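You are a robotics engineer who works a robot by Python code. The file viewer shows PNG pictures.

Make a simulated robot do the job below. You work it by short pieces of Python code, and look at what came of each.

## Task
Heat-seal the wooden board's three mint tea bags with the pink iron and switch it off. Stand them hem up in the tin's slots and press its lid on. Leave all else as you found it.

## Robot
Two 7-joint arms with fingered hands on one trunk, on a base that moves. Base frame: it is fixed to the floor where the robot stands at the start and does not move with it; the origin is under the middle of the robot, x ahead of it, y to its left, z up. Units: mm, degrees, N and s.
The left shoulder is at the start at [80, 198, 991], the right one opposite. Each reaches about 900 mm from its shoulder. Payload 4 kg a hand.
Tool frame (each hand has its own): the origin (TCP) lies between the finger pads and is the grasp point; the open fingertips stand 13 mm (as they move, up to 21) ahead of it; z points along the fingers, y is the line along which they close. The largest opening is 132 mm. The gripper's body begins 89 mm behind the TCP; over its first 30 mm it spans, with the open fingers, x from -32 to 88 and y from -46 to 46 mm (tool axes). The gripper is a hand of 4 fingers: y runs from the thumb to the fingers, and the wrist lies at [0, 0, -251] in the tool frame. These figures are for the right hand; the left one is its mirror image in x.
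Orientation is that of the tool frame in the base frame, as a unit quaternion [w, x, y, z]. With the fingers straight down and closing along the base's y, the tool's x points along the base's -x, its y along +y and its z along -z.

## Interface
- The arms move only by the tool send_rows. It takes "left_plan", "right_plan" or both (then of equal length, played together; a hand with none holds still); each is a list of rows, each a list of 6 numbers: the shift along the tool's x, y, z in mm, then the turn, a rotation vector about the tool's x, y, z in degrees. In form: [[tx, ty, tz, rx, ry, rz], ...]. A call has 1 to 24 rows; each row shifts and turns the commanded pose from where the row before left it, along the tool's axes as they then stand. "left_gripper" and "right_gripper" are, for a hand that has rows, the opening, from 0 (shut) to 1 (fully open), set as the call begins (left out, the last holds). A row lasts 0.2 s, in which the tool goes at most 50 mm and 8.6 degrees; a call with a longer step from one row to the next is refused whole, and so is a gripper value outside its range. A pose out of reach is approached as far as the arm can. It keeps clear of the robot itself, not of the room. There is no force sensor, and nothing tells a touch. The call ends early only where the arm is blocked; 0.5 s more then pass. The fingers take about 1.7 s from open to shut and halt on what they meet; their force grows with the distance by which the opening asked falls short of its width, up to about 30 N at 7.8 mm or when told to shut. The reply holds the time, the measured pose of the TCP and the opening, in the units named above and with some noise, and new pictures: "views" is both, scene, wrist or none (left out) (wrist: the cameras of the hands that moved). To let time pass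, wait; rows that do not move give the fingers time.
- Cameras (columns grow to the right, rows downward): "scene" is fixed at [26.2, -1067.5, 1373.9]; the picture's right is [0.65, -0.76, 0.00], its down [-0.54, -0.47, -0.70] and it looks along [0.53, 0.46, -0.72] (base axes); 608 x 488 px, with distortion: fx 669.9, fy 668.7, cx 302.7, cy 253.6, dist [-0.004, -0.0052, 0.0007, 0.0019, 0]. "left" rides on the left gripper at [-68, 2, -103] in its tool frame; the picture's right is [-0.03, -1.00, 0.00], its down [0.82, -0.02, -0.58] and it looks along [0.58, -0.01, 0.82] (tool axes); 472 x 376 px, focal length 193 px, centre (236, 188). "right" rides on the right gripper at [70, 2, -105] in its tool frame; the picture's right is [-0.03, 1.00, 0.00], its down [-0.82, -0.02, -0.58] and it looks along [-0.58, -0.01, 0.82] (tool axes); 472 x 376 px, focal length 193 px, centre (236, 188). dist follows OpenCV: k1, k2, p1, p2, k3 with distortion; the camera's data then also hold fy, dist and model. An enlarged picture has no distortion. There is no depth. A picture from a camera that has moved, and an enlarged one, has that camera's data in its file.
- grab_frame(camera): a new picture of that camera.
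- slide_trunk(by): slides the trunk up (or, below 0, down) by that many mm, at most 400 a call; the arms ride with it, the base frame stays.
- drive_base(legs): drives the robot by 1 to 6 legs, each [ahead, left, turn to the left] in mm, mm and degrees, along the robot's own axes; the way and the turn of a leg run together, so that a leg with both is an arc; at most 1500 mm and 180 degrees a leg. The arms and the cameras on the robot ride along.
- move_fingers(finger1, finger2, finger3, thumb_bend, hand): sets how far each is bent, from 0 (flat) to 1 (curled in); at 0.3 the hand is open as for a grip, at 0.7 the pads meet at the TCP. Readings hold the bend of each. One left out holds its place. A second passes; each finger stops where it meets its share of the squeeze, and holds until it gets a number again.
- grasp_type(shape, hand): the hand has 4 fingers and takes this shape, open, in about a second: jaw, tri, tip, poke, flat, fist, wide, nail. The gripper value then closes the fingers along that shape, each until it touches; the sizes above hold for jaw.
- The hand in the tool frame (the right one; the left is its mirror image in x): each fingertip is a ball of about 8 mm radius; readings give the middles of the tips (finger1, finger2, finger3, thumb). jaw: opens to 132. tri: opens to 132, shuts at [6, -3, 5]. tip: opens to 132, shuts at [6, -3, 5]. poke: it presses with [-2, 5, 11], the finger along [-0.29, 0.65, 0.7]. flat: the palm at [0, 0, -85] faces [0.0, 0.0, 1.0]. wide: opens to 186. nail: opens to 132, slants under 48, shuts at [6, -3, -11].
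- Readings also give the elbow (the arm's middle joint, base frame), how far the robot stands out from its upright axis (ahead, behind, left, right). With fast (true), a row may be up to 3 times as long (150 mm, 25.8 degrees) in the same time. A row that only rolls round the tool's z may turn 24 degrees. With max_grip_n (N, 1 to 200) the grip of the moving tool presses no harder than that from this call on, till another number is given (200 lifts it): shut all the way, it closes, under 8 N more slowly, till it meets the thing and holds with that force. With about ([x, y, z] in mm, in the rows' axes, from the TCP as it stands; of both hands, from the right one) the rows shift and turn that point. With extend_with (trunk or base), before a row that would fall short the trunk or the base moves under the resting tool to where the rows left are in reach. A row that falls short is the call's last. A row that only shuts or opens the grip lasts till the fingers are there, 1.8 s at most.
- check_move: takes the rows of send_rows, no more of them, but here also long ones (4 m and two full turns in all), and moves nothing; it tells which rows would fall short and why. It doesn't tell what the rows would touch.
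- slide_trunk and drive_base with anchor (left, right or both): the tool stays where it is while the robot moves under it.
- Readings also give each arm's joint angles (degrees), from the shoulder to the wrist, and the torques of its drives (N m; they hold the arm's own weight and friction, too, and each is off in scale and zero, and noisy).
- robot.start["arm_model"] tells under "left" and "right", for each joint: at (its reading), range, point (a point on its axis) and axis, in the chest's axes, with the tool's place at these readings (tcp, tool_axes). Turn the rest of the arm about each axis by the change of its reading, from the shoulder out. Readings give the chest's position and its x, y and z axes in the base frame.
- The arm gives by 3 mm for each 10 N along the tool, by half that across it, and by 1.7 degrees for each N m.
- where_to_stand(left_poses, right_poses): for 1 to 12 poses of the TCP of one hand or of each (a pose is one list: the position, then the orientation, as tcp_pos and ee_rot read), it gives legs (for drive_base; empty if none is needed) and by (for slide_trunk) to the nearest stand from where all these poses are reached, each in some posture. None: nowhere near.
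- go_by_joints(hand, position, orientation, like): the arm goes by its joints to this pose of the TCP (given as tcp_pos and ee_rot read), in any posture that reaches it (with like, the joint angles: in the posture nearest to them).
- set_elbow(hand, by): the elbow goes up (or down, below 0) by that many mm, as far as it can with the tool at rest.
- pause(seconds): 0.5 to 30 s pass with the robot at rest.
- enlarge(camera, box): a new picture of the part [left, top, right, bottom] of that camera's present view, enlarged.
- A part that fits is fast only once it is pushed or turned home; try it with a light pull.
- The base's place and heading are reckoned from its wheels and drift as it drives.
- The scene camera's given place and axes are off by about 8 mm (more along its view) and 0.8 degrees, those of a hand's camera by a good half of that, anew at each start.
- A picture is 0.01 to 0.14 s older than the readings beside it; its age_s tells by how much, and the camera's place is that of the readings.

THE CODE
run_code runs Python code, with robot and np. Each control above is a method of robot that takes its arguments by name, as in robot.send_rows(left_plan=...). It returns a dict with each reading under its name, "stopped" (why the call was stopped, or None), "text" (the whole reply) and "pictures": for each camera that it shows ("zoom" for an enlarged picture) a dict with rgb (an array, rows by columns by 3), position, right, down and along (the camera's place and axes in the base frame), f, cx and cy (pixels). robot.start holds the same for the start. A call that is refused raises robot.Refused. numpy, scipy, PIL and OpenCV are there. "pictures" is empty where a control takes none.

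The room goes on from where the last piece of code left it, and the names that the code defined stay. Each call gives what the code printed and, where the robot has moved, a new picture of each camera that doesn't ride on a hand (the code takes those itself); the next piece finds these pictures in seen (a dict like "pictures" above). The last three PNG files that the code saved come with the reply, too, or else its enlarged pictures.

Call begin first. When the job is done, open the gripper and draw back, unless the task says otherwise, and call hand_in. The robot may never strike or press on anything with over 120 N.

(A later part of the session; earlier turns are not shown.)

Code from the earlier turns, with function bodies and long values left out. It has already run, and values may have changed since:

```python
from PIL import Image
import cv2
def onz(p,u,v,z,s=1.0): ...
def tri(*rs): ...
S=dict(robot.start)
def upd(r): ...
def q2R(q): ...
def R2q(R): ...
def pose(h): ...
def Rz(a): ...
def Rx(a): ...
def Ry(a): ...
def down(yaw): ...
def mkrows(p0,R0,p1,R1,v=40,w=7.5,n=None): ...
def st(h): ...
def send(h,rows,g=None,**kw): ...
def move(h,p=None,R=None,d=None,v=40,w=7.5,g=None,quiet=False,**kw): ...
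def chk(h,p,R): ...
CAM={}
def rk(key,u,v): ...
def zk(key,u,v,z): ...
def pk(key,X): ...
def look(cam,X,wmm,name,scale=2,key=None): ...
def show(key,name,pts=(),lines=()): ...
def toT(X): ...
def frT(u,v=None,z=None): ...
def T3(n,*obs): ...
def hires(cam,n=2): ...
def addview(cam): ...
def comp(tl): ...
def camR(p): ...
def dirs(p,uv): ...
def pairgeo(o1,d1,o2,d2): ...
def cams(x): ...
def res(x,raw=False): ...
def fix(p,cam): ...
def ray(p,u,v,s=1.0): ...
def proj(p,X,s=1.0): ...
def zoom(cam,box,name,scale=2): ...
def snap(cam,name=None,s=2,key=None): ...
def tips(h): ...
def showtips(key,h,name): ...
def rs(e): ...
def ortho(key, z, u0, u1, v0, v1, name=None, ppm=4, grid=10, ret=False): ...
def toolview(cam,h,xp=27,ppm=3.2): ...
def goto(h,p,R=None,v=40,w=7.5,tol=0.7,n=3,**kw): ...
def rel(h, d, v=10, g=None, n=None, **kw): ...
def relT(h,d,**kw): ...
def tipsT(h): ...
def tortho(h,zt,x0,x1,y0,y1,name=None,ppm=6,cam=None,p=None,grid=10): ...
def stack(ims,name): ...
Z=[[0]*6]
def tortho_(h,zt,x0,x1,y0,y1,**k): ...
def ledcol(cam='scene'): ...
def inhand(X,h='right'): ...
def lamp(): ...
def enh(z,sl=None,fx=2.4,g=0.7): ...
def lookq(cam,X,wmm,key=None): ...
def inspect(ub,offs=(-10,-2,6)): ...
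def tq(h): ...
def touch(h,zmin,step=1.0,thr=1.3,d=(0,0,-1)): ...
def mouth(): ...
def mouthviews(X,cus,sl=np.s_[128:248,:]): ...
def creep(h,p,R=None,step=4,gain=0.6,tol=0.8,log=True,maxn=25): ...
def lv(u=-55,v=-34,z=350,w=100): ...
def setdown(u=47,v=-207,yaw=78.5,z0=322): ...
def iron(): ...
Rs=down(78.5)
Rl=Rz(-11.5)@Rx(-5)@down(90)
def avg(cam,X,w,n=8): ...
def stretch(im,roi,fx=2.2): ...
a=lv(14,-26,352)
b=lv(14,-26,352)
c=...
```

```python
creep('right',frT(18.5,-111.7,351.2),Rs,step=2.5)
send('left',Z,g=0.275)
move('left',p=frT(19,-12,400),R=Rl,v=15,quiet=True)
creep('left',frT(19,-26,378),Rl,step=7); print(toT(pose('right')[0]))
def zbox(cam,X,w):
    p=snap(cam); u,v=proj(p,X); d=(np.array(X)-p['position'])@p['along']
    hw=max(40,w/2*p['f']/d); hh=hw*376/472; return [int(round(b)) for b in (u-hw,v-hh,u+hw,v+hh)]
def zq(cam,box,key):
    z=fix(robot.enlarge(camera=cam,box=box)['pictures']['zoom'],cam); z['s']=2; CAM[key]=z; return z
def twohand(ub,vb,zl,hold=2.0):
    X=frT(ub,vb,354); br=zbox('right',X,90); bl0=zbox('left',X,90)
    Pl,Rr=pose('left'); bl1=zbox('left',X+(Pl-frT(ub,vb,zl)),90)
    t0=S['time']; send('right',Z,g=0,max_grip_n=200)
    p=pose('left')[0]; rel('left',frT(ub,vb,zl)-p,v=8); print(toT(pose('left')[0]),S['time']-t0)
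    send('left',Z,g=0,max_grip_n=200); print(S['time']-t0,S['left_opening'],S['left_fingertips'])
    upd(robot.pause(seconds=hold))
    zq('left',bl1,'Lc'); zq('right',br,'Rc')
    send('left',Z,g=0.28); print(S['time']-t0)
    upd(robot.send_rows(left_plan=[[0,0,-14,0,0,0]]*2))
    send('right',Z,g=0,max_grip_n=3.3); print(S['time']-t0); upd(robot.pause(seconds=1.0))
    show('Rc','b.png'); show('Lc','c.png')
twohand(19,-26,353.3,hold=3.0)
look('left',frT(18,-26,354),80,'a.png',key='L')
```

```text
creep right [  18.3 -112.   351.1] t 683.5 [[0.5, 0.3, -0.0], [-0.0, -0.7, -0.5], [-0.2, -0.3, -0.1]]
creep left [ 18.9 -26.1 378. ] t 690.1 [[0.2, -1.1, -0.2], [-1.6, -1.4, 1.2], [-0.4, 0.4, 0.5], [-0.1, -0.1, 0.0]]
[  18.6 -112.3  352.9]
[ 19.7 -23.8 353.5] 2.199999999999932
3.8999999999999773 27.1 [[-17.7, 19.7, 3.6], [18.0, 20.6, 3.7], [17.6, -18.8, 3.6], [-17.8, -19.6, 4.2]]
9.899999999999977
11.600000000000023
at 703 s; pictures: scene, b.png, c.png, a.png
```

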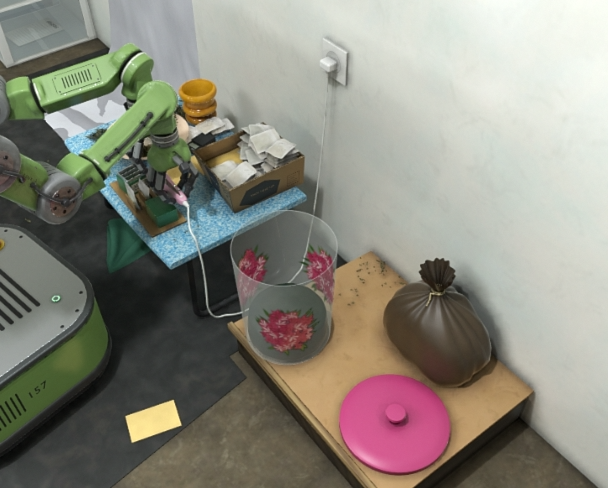

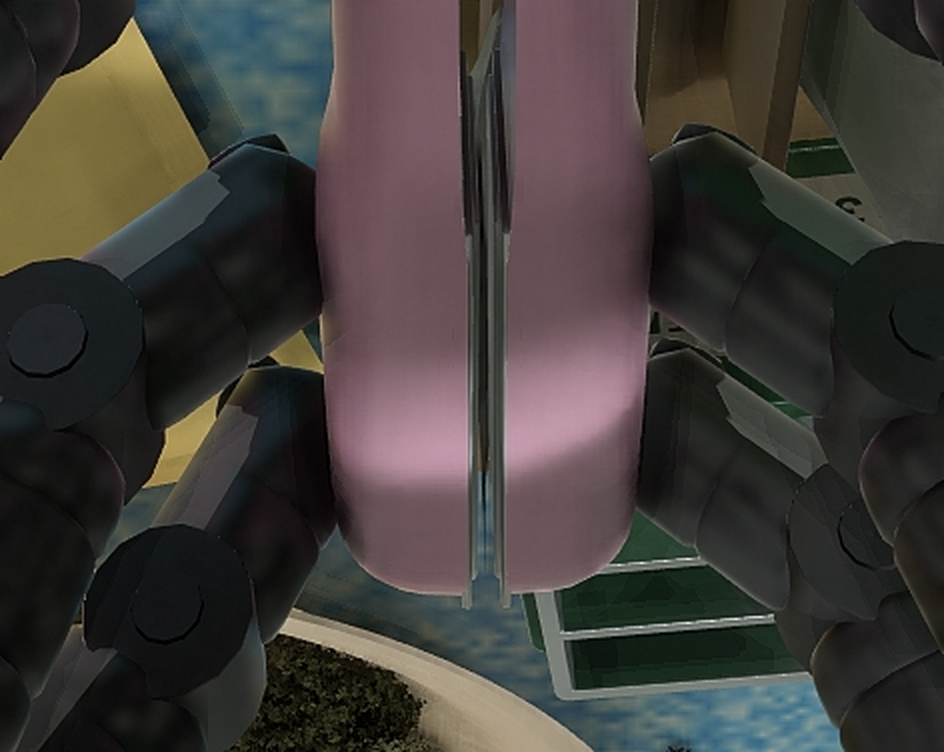

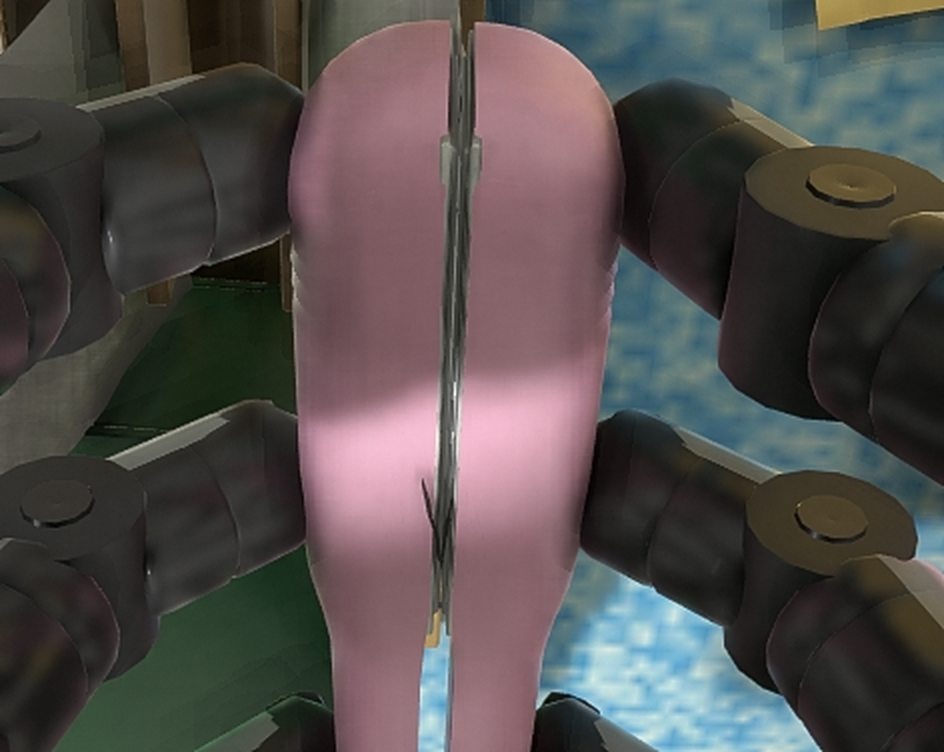

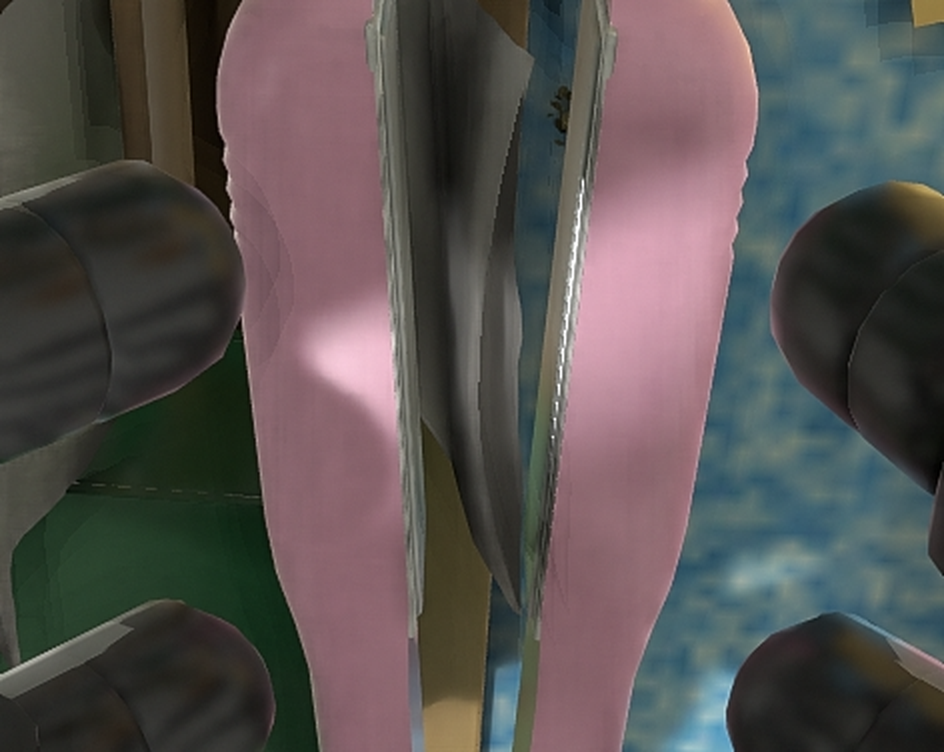

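```python
st('left'); st('right')
```

```text
left t=702.7 p [745.5  38.8 380.1] z [-0.02, -0.089, -0.996] yaw 78.4 open 36.0 J [-29.4, 16.8, 26.8, 55.2, 144.1, 120.0, -22.5]
right t=702.7 p [725.5 -48.3 353.4] z [-0.002, -0.004, -1.0] yaw 78.4 open 21.3 J [-6.0, 3.7, 17.7, 82.1, 132.5, 130.4, -29.6]
at 703 s; pictures: none, as the robot has not moved
```

```python
rel('left',[0,0,30],v=15)
move('left',p=frT(20,70,440),v=25)
p=toT(pose('right')[0]); print(p)
creep('right',frT(p[0],p[1],388),step=5)
send('right',Z,g=0,max_grip_n=15)
st('right')
look('right',frT(-5,-30,345),140,'a.png',key='a')
look('left',frT(-5,-30,345),140,'b.png',key='b')
look('scene',frT(-5,-30,345),200,'c.png',scale=1.6,key='c')
```

```text
left t=704.8 p [762.9 130.4 438.5] z [-0.019, -0.09, -0.996] yaw 78.4 open 36.1 J [-18.6, 8.2, 40.7, 59.0, 134.1, 136.5, -42.9]
[  18.2 -111.8  353.4]
creep right [  18.5 -111.4  387.8] t 709.9 [[-0.1, -0.3, -2.5], [-0.4, -1.0, 0.1], [0.4, -0.5, -0.7], [-0.2, 1.0, 0.2], [-0.1, -0.7, 0.6], [0.1, 2.6, 0.3], [-0.1, -0.6, -2.5], [-0.7, -1.3, 1.0], [0.3, 0.5, -0.2]]
right t=710.6 p [725.8 -47.8 387.9] z [-0.002, -0.004, -1.0] yaw 78.4 open 20.2 J [-6.1, 2.0, 23.6, 83.3, 125.6, 140.3, -36.4]
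at 711 s; pictures: scene, a.png, b.png, c.png
```

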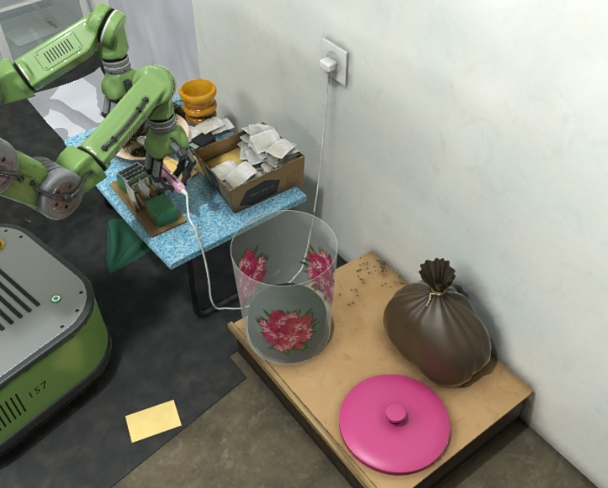

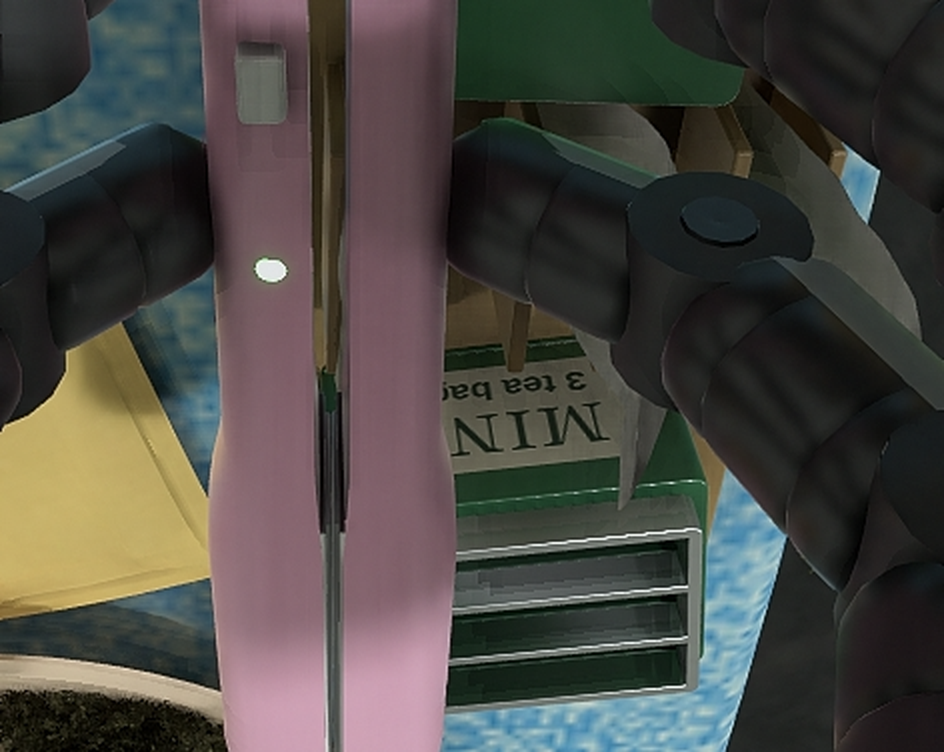

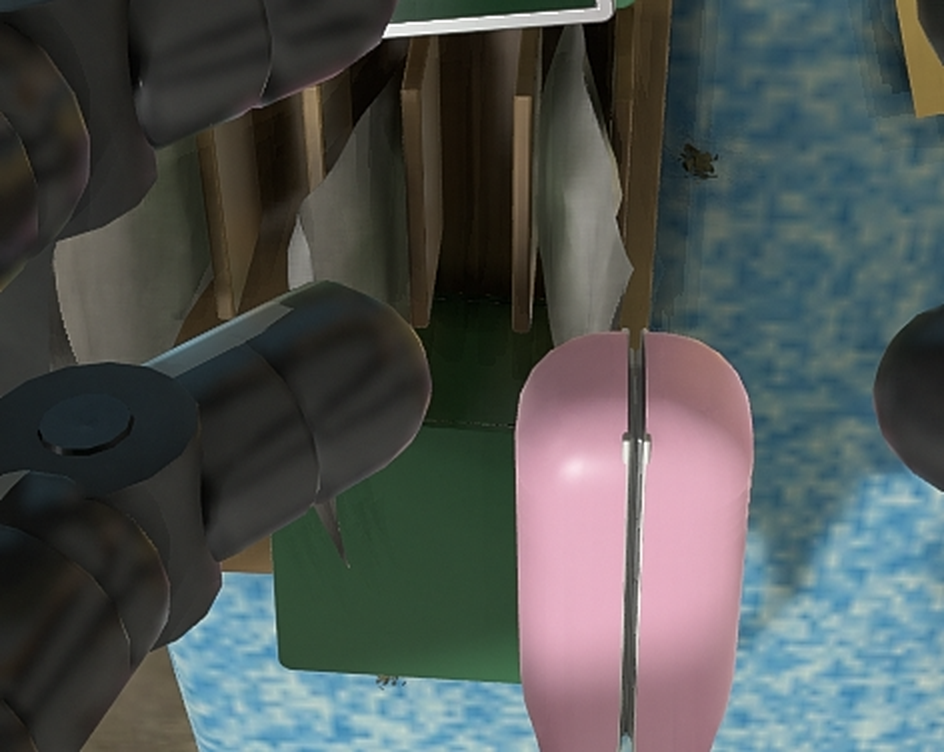

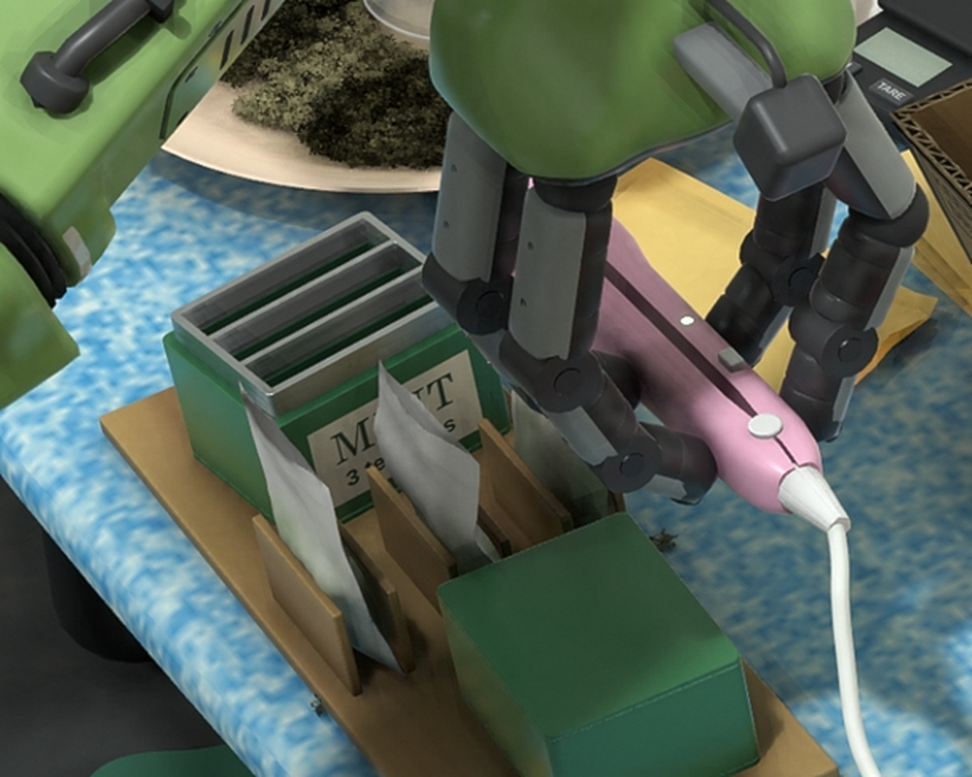

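```python
move('right',p=frT(10,-175,410),v=20)
goto('left',frT(-20,50,415),Rl,v=25,n=1)
look('left',frT(-20,-30,345),130,'a.png',key='a')
look('right',frT(-20,-30,345),130,'b.png',key='b')
look('scene',frT(-20,-30,335),140,'c.png',scale=1.6,key='c')
```

```text
right t=712.0 p [ 703.9 -109.6  410.7] z [-0.002, -0.004, -1.0] yaw 78.4 open 20.2 J [2.8, -5.4, 32.3, 86.0, 119.1, 148.6, -51.7]
left t=714.1 p [720.4 116.9 414. ] z [-0.019, -0.088, -0.996] yaw 78.5 open 36.1 J [-22.0, -0.1, 41.3, 66.3, 134.7, 135.2, -38.6]
   err [ 0.  -1.1 -1. ] T [-19.8  48.9 414. ]
at 714 s; pictures: scene, a.png, b.png, c.png
```

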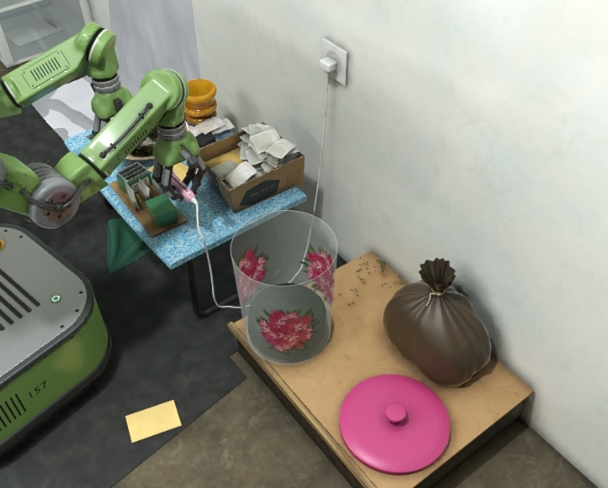

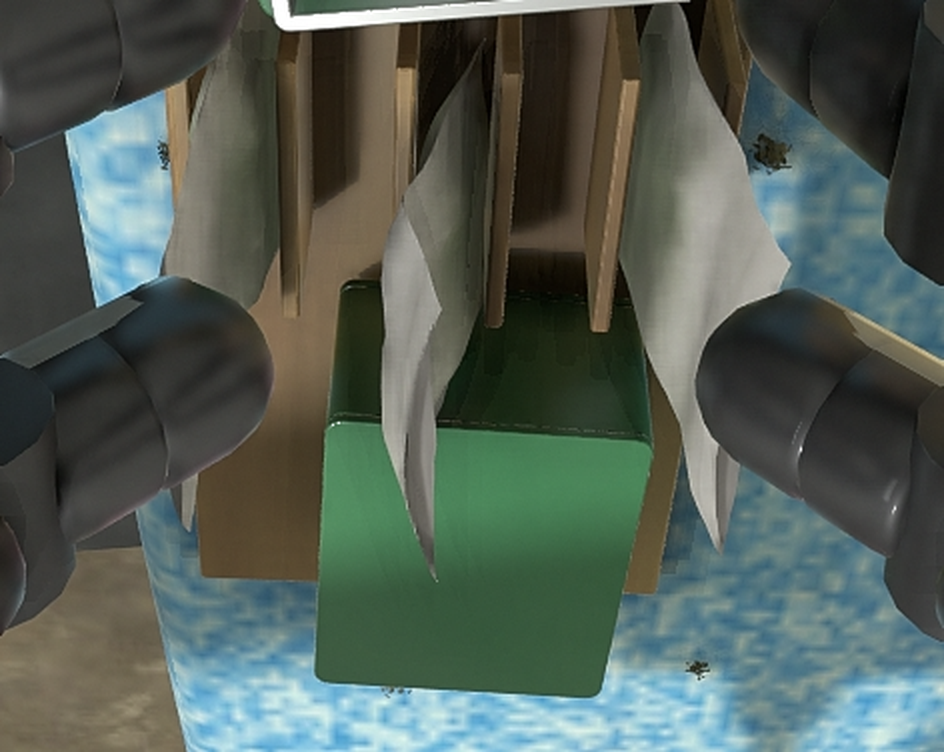

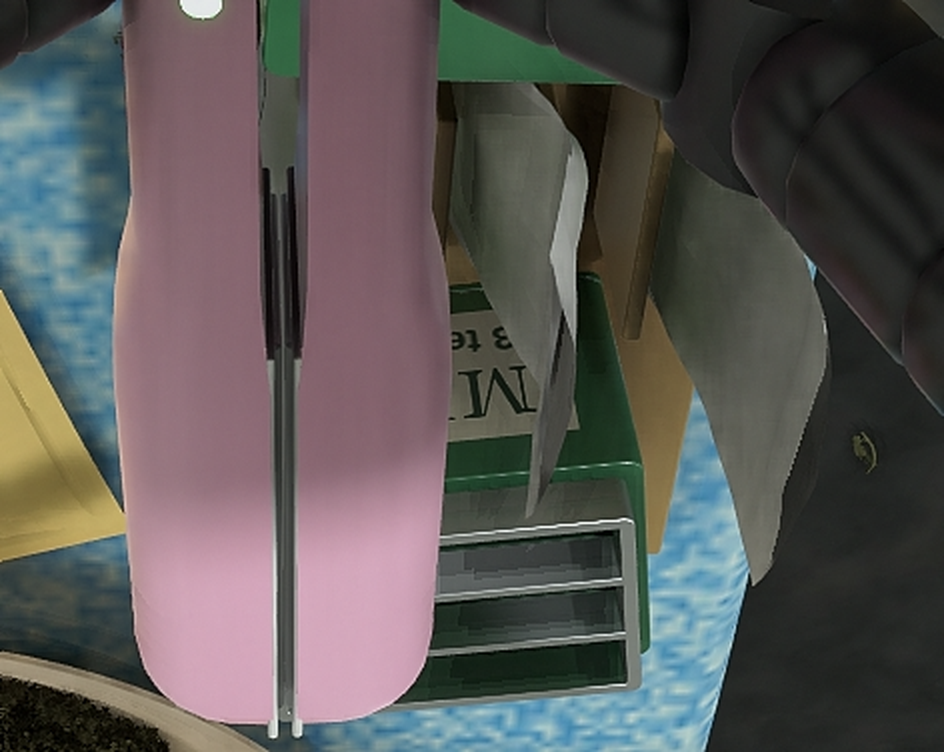

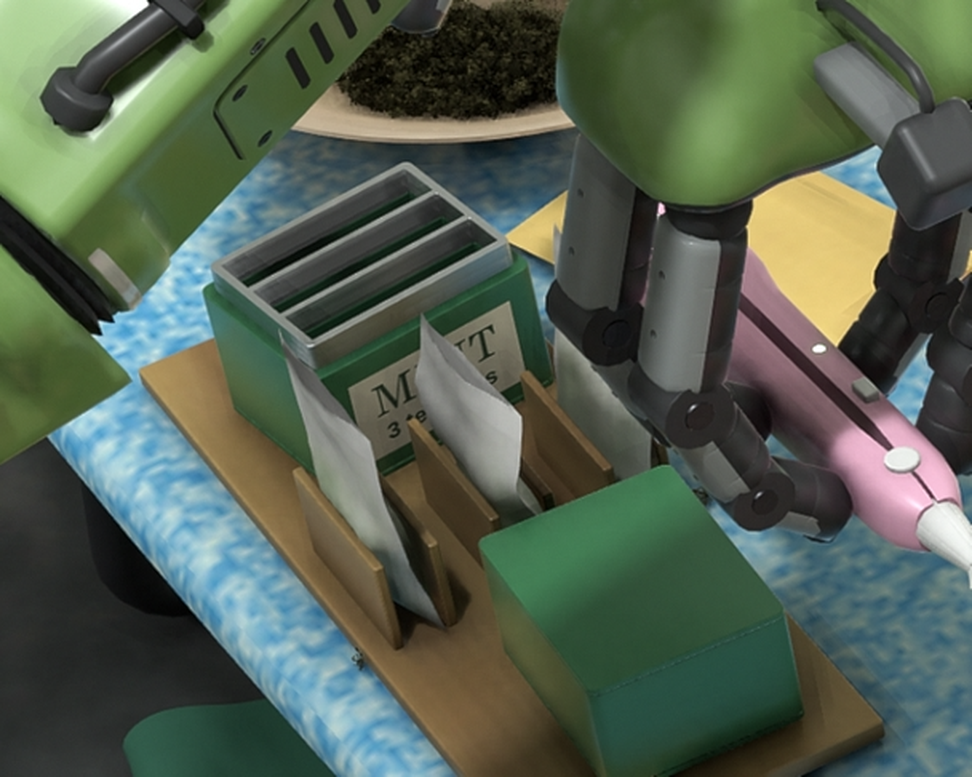

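```python
move('right',p=frT(10,-230,410),v=20)
move('left',p=frT(18,0,405),R=Rs,v=25,g=0.6)
a=look('left',frT(18,-26,352),80,'a.png',key='a')
move('left',p=frT(-20,0,405),R=Rs,v=25)
b=look('left',frT(-20,-36,348),80,'b.png',key='b')
look('scene',frT(-20,-30,335),120,'c.png',scale=1.6,key='c')
```

```text
right t=715.2 p [ 694.7 -163.   410.7] z [-0.003, 0.0, -1.0] yaw 78.4 open 20.7 J [11.0, -6.8, 34.0, 85.3, 120.0, 147.8, -59.3]
left t=716.5 p [746.2  62.9 405.3] z [-0.0, -0.003, -1.0] yaw 78.4 open 78.8 J [-29.3, 13.7, 32.7, 56.2, 134.2, 128.4, -28.4]
left t=717.4 p [711.4  69.  405.9] z [0.0, 0.0, -1.0] yaw 78.4 open 79.2 J [-30.8, 5.1, 37.7, 62.4, 131.0, 133.0, -29.9]
at 717 s; pictures: scene, a.png, b.png, c.png
```

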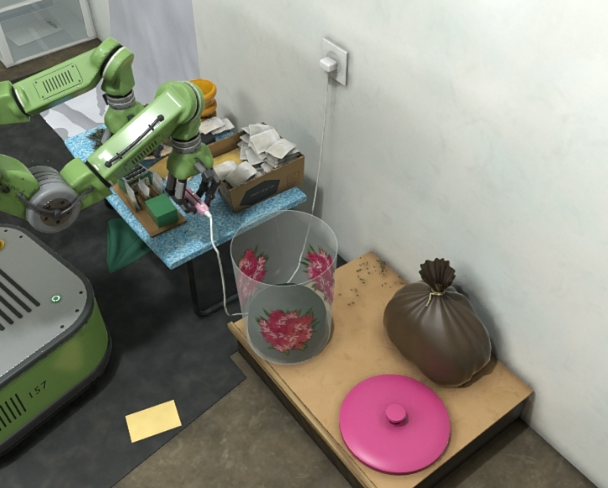

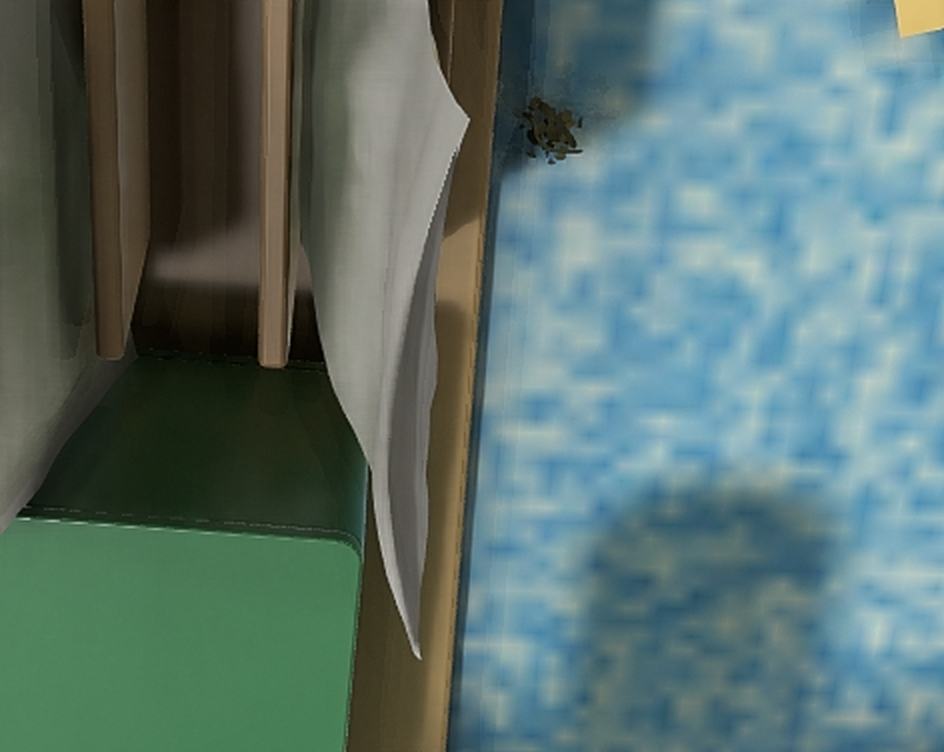

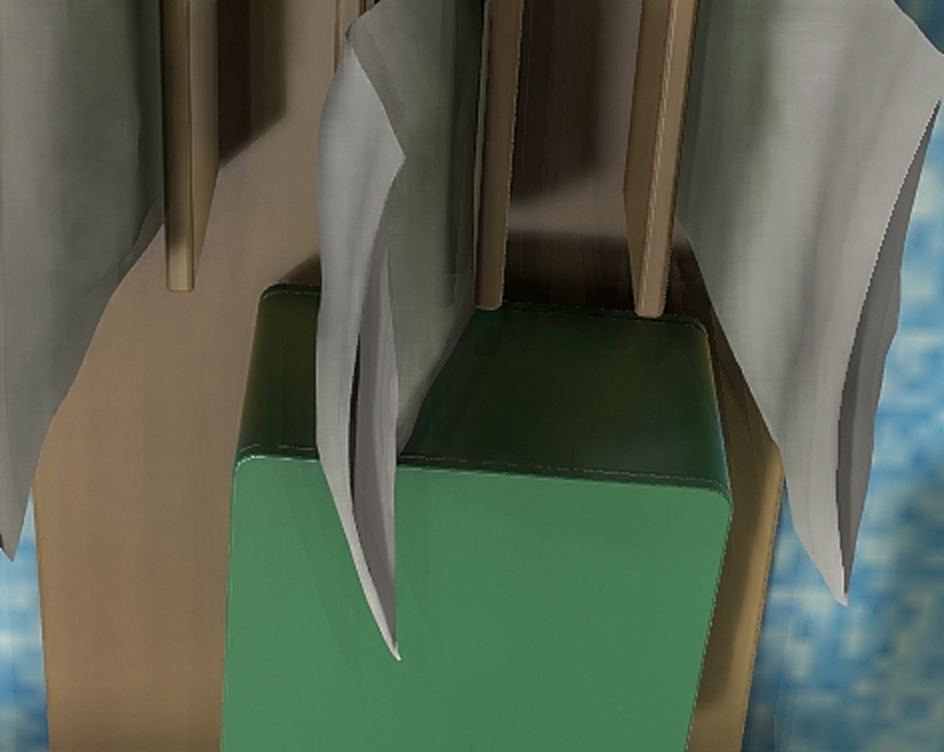

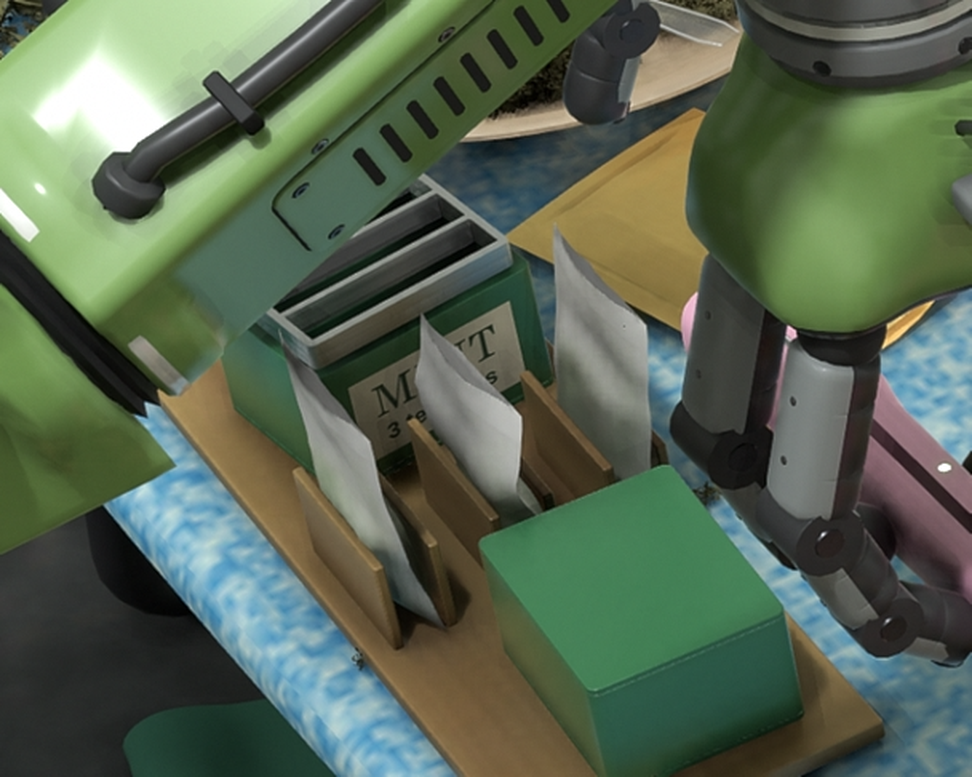

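```python
move('left',p=frT(-20,-20,430),R=Rs,v=25)
move('left',p=frT(10,-28,395),R=down(168.5),v=25,g=0.75)
a=look('left',frT(18,-26,345),80,'a.png',key='a')
move('left',p=frT(-30,-36,395),R=down(168.5),v=25)
b=look('left',frT(-20,-36,340),80,'b.png',key='b')
look('scene',frT(220,-80,370),220,'c.png',scale=1.6,key='c')
```

```text
left t=718.3 p [705.2  49.2 430. ] z [-0.003, 0.0, -1.0] yaw 79.0 open 79.2 J [-33.3, 5.8, 40.7, 61.4, 127.4, 138.1, -30.5]
left t=721.1 p [734.5  35.3 395.1] z [0.006, -0.003, -1.0] yaw 168.4 open 96.7 J [-33.0, 20.1, 18.4, 64.9, 133.3, 129.3, 64.7]
left t=722.0 p [693.7  36.1 396.6] z [0.002, 0.004, -1.0] yaw 168.4 open 96.7 J [-35.8, 12.1, 22.5, 71.6, 129.2, 135.1, 63.5]
at 722 s; pictures: scene, a.png, b.png, c.png
```

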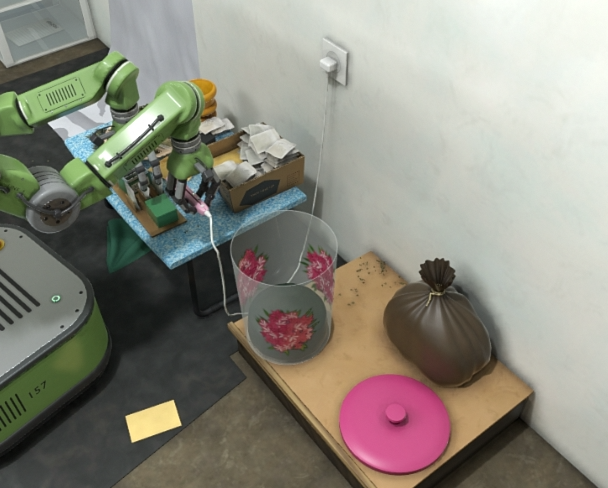

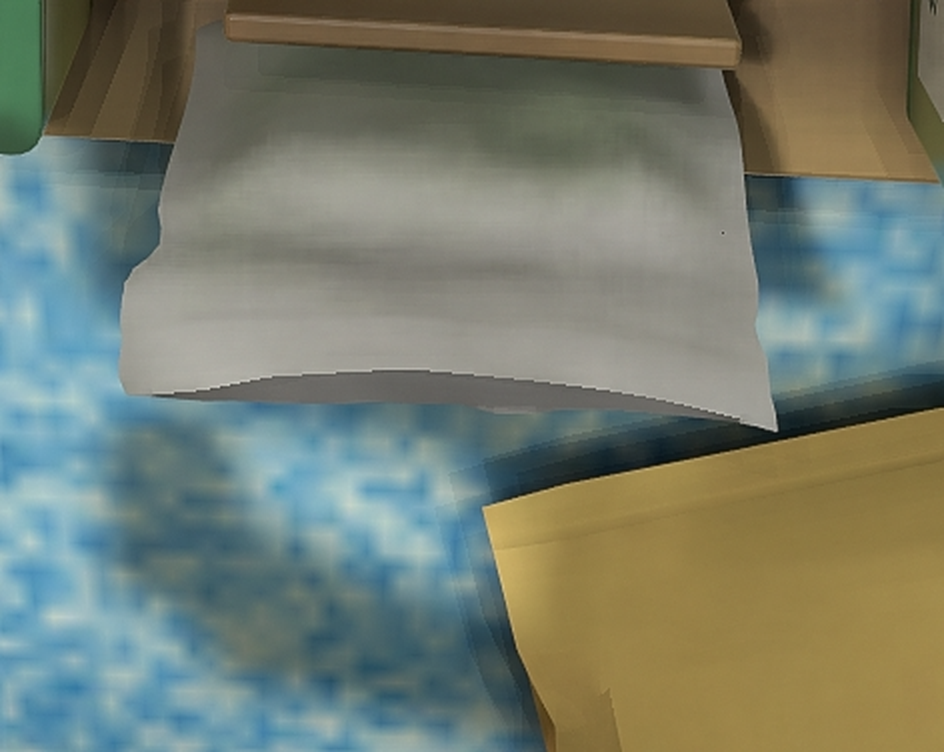

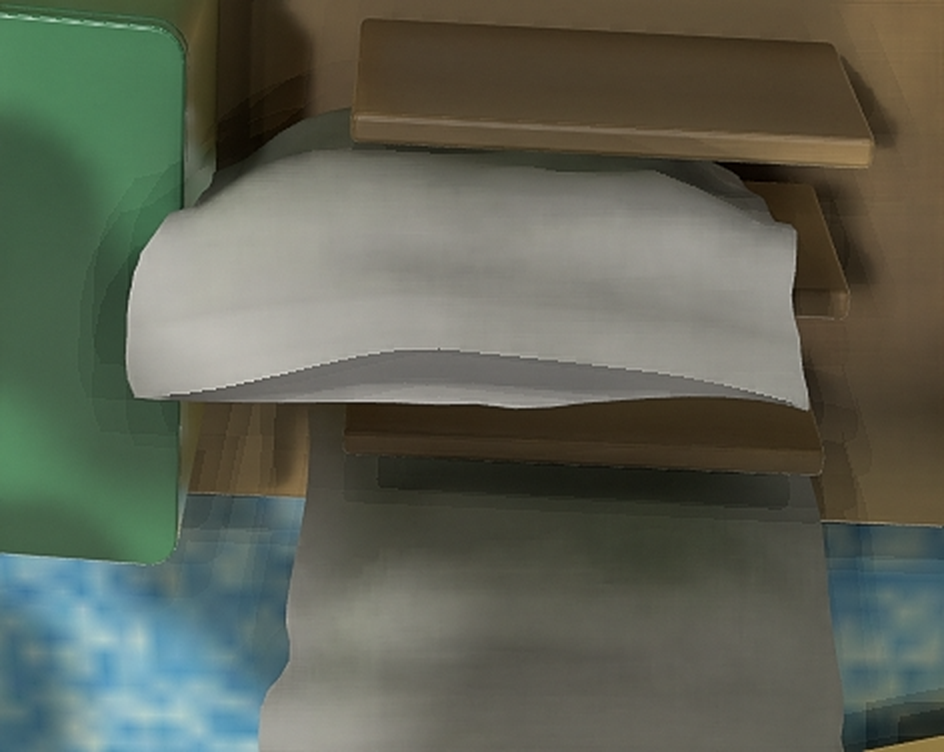

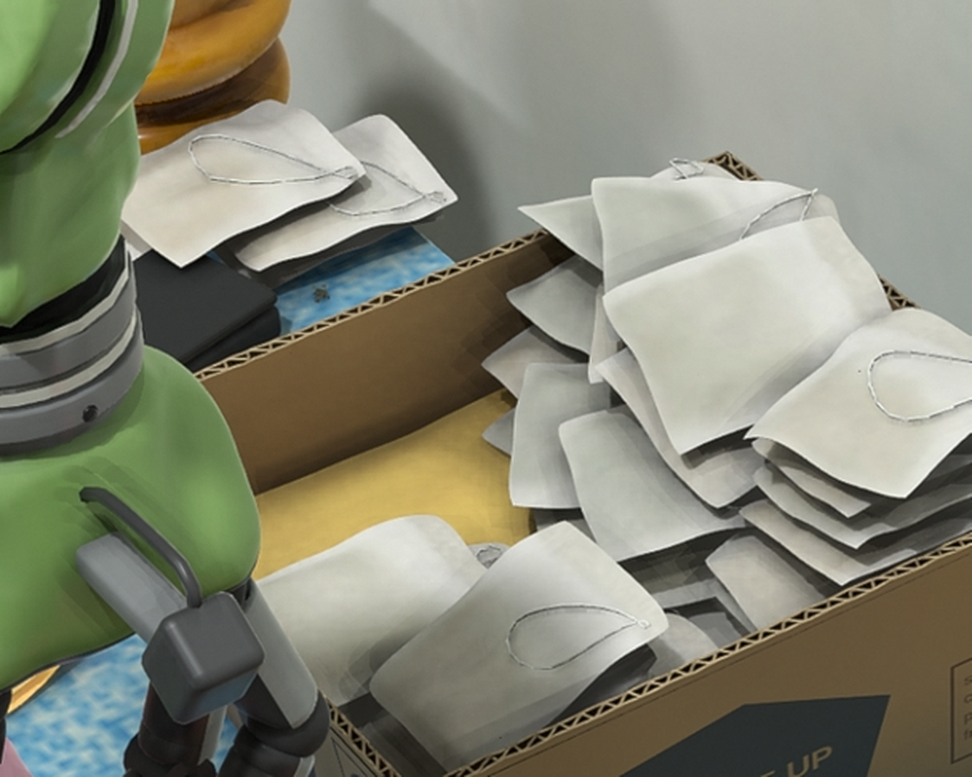

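```python
print(list(CAM.keys()))
show('Rc','a.png'); show('Lc','b.png')
Image.fromarray(np.asarray(iron())).save('c.png')
```

```text
['A', 'B', 'Bi', 'C', 'Ci', 't1', 't2', 'S1', 'S2', 'z1', 'z2', 'z3', 'D', 'Df', 'E1', 'E', 'L', 'S', 'R', 'L1', 'L2', 'L3', 'Lc', 'Rc', 'La', 'Ra', 'a', 'b', 'c']
at 722 s; pictures: a.png, b.png, c.png
```

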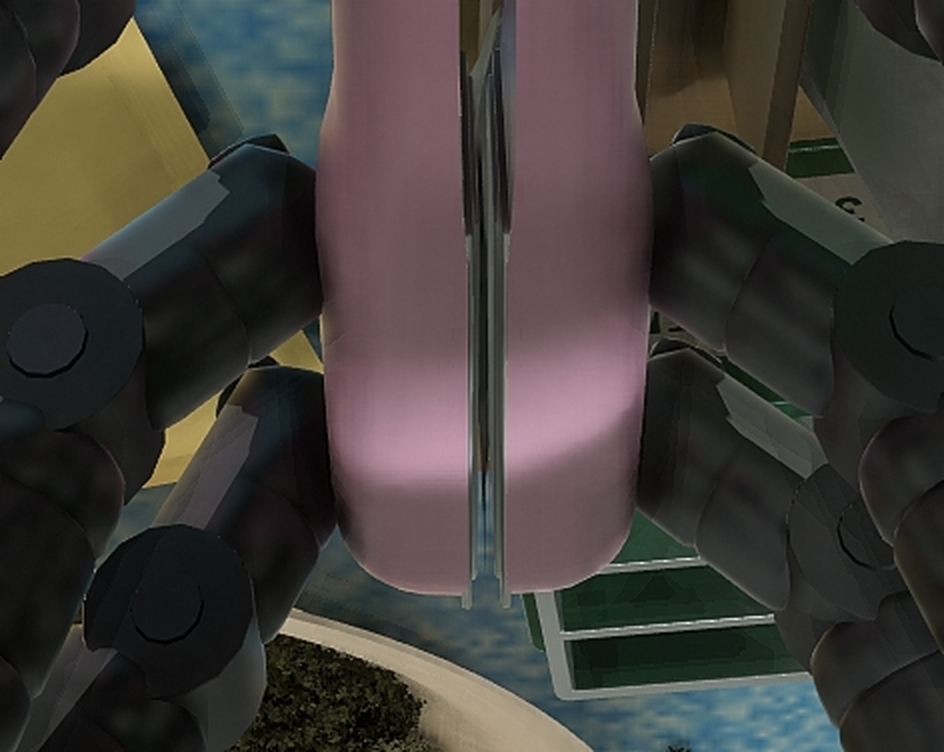

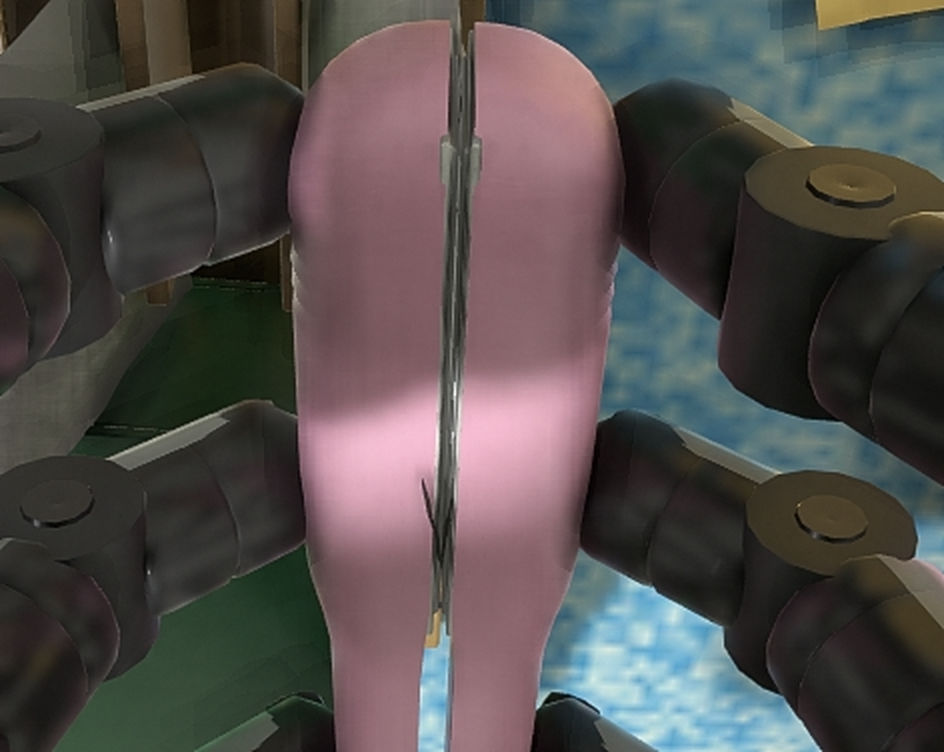

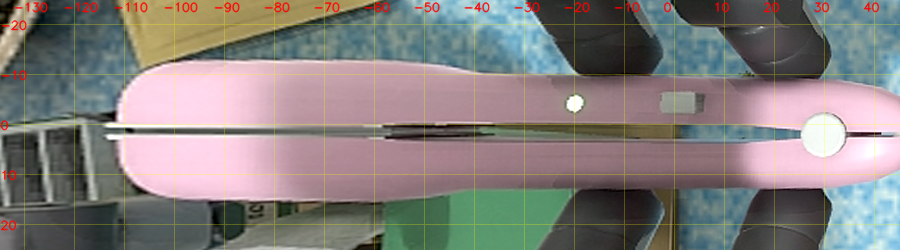

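```python
T3('tip top +u',('Rc',466,605),('Lc',478,143))
T3('tip top -u',('Rc',506,605),('Lc',445,143))
T3('rear top',('Rc',505,237),('Lc',433,612))
for k in ['Rc','Lc']: print(k,toT(CAM[k]['position']))
# corner along its ray
for z in (352,355,358,361,364): print(z, toT(zk('Lc',441,548,z)))
def crop(key,box,s,name):
    z=CAM[key]; im=Image.fromarray(z['rgb']); b=[x/z['s'] for x in box]
    im=im.resize((int((box[2]-box[0])*s),int((box[3]-box[1])*s)),Image.LANCZOS,box=b); im.save(name)
crop('Lc',[360,380,540,700],3,'a.png'); crop('Rc',[400,0,580,320],3,'b.png'); crop('Lc',[380,0,560,320],3,'c.png')
```

```text
tip top +u [750.3  63.5 359.7] T [ 20.2   2.6 359.7] [0.2, 0.2]
tip top -u [747.   64.1 359.8] T [ 16.8   2.5 359.8] [1.0, 1.0]
rear top [735.8   8.9 358.7] T [ 16.9 -53.8 358.7] [1.0, 1.0]
Rc [  20.7 -183.7  462. ]
Lc [ 17.3  60.3 461.1]
352 [ 18.5 -51.1 352. ]
355 [ 18.5 -48.  355. ]
358 [ 18.5 -44.9 358. ]
361 [ 18.4 -41.9 361. ]
364 [ 18.4 -38.8 364. ]
at 722 s; pictures: a.png, b.png, c.png
```

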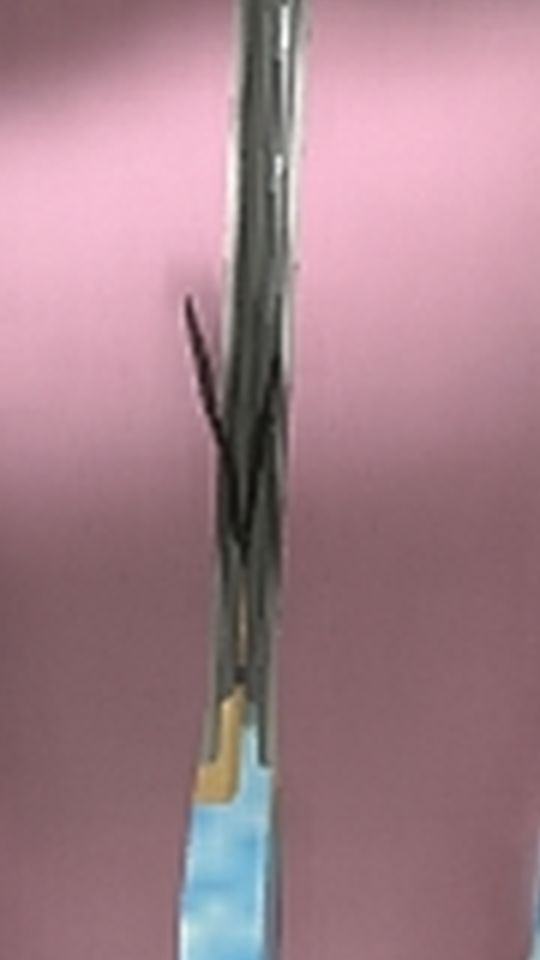

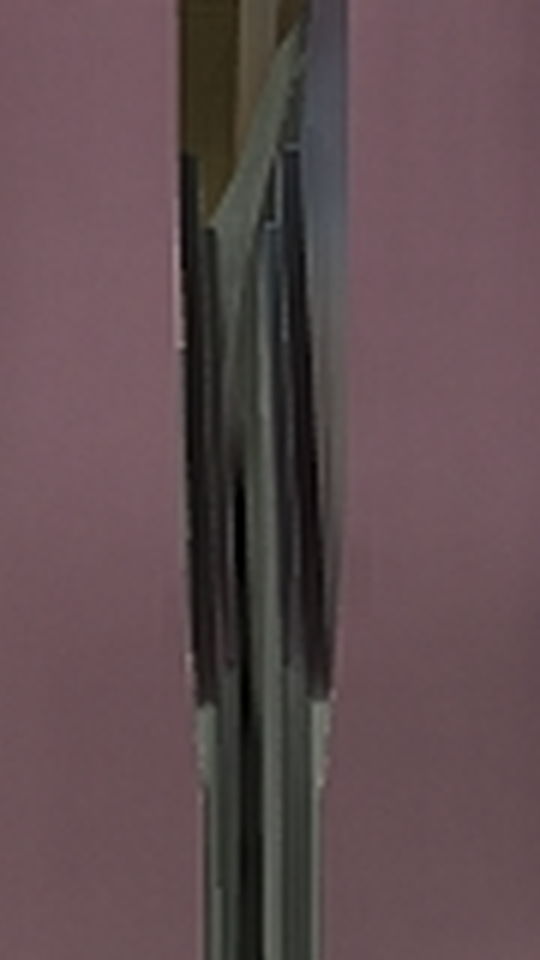

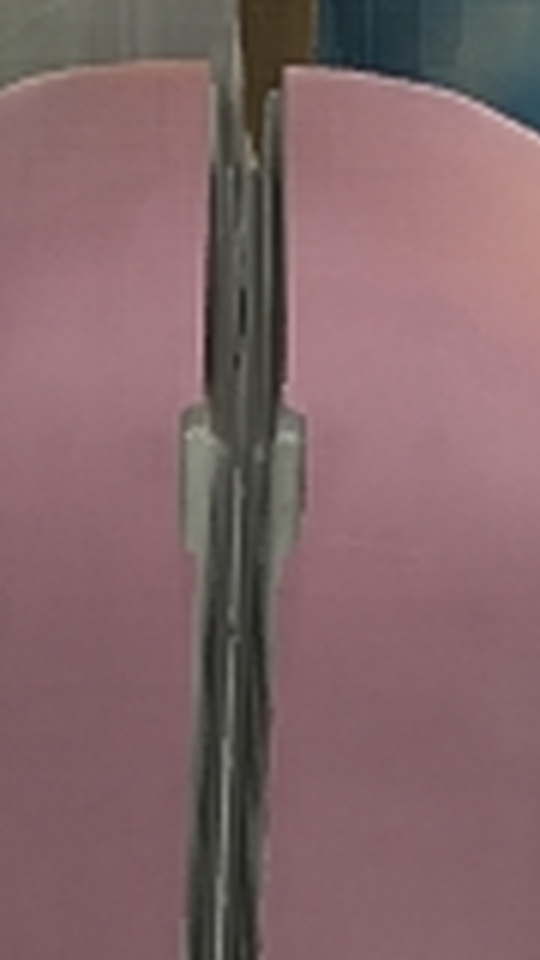

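```python
ims=[]
keys=['A','B','Bi','C','Ci','t1','t2','S1','S2','z1','z2','z3','D','Df','E1','E','L','S','R','L1','L2','L3','La','Ra']
for k in keys:
    im=cv2.resize(CAM[k]['rgb'],(300,240)).copy(); cv2.putText(im,k,(5,20),0,.7,(255,0,0),2); ims.append(im)
Image.fromarray(np.vstack([np.hstack(ims[i:i+4]) for i in range(0,12,4)])).save('a.png')
Image.fromarray(np.vstack([np.hstack(ims[i:i+4]) for i in range(12,24,4)])).save('b.png')
import os; print(sorted(os.listdir('.')))
```

```text
['.link', '.mark', '.new', '.shown', 'a.png', 'b.png', 'c.png', 'k_A.png', 'k_B.png', 'k_Bi.png', 'left.png', 'now.json', 'pics', 'printed.txt', 'right.png']
at 722 s; pictures: a.png, b.png
```

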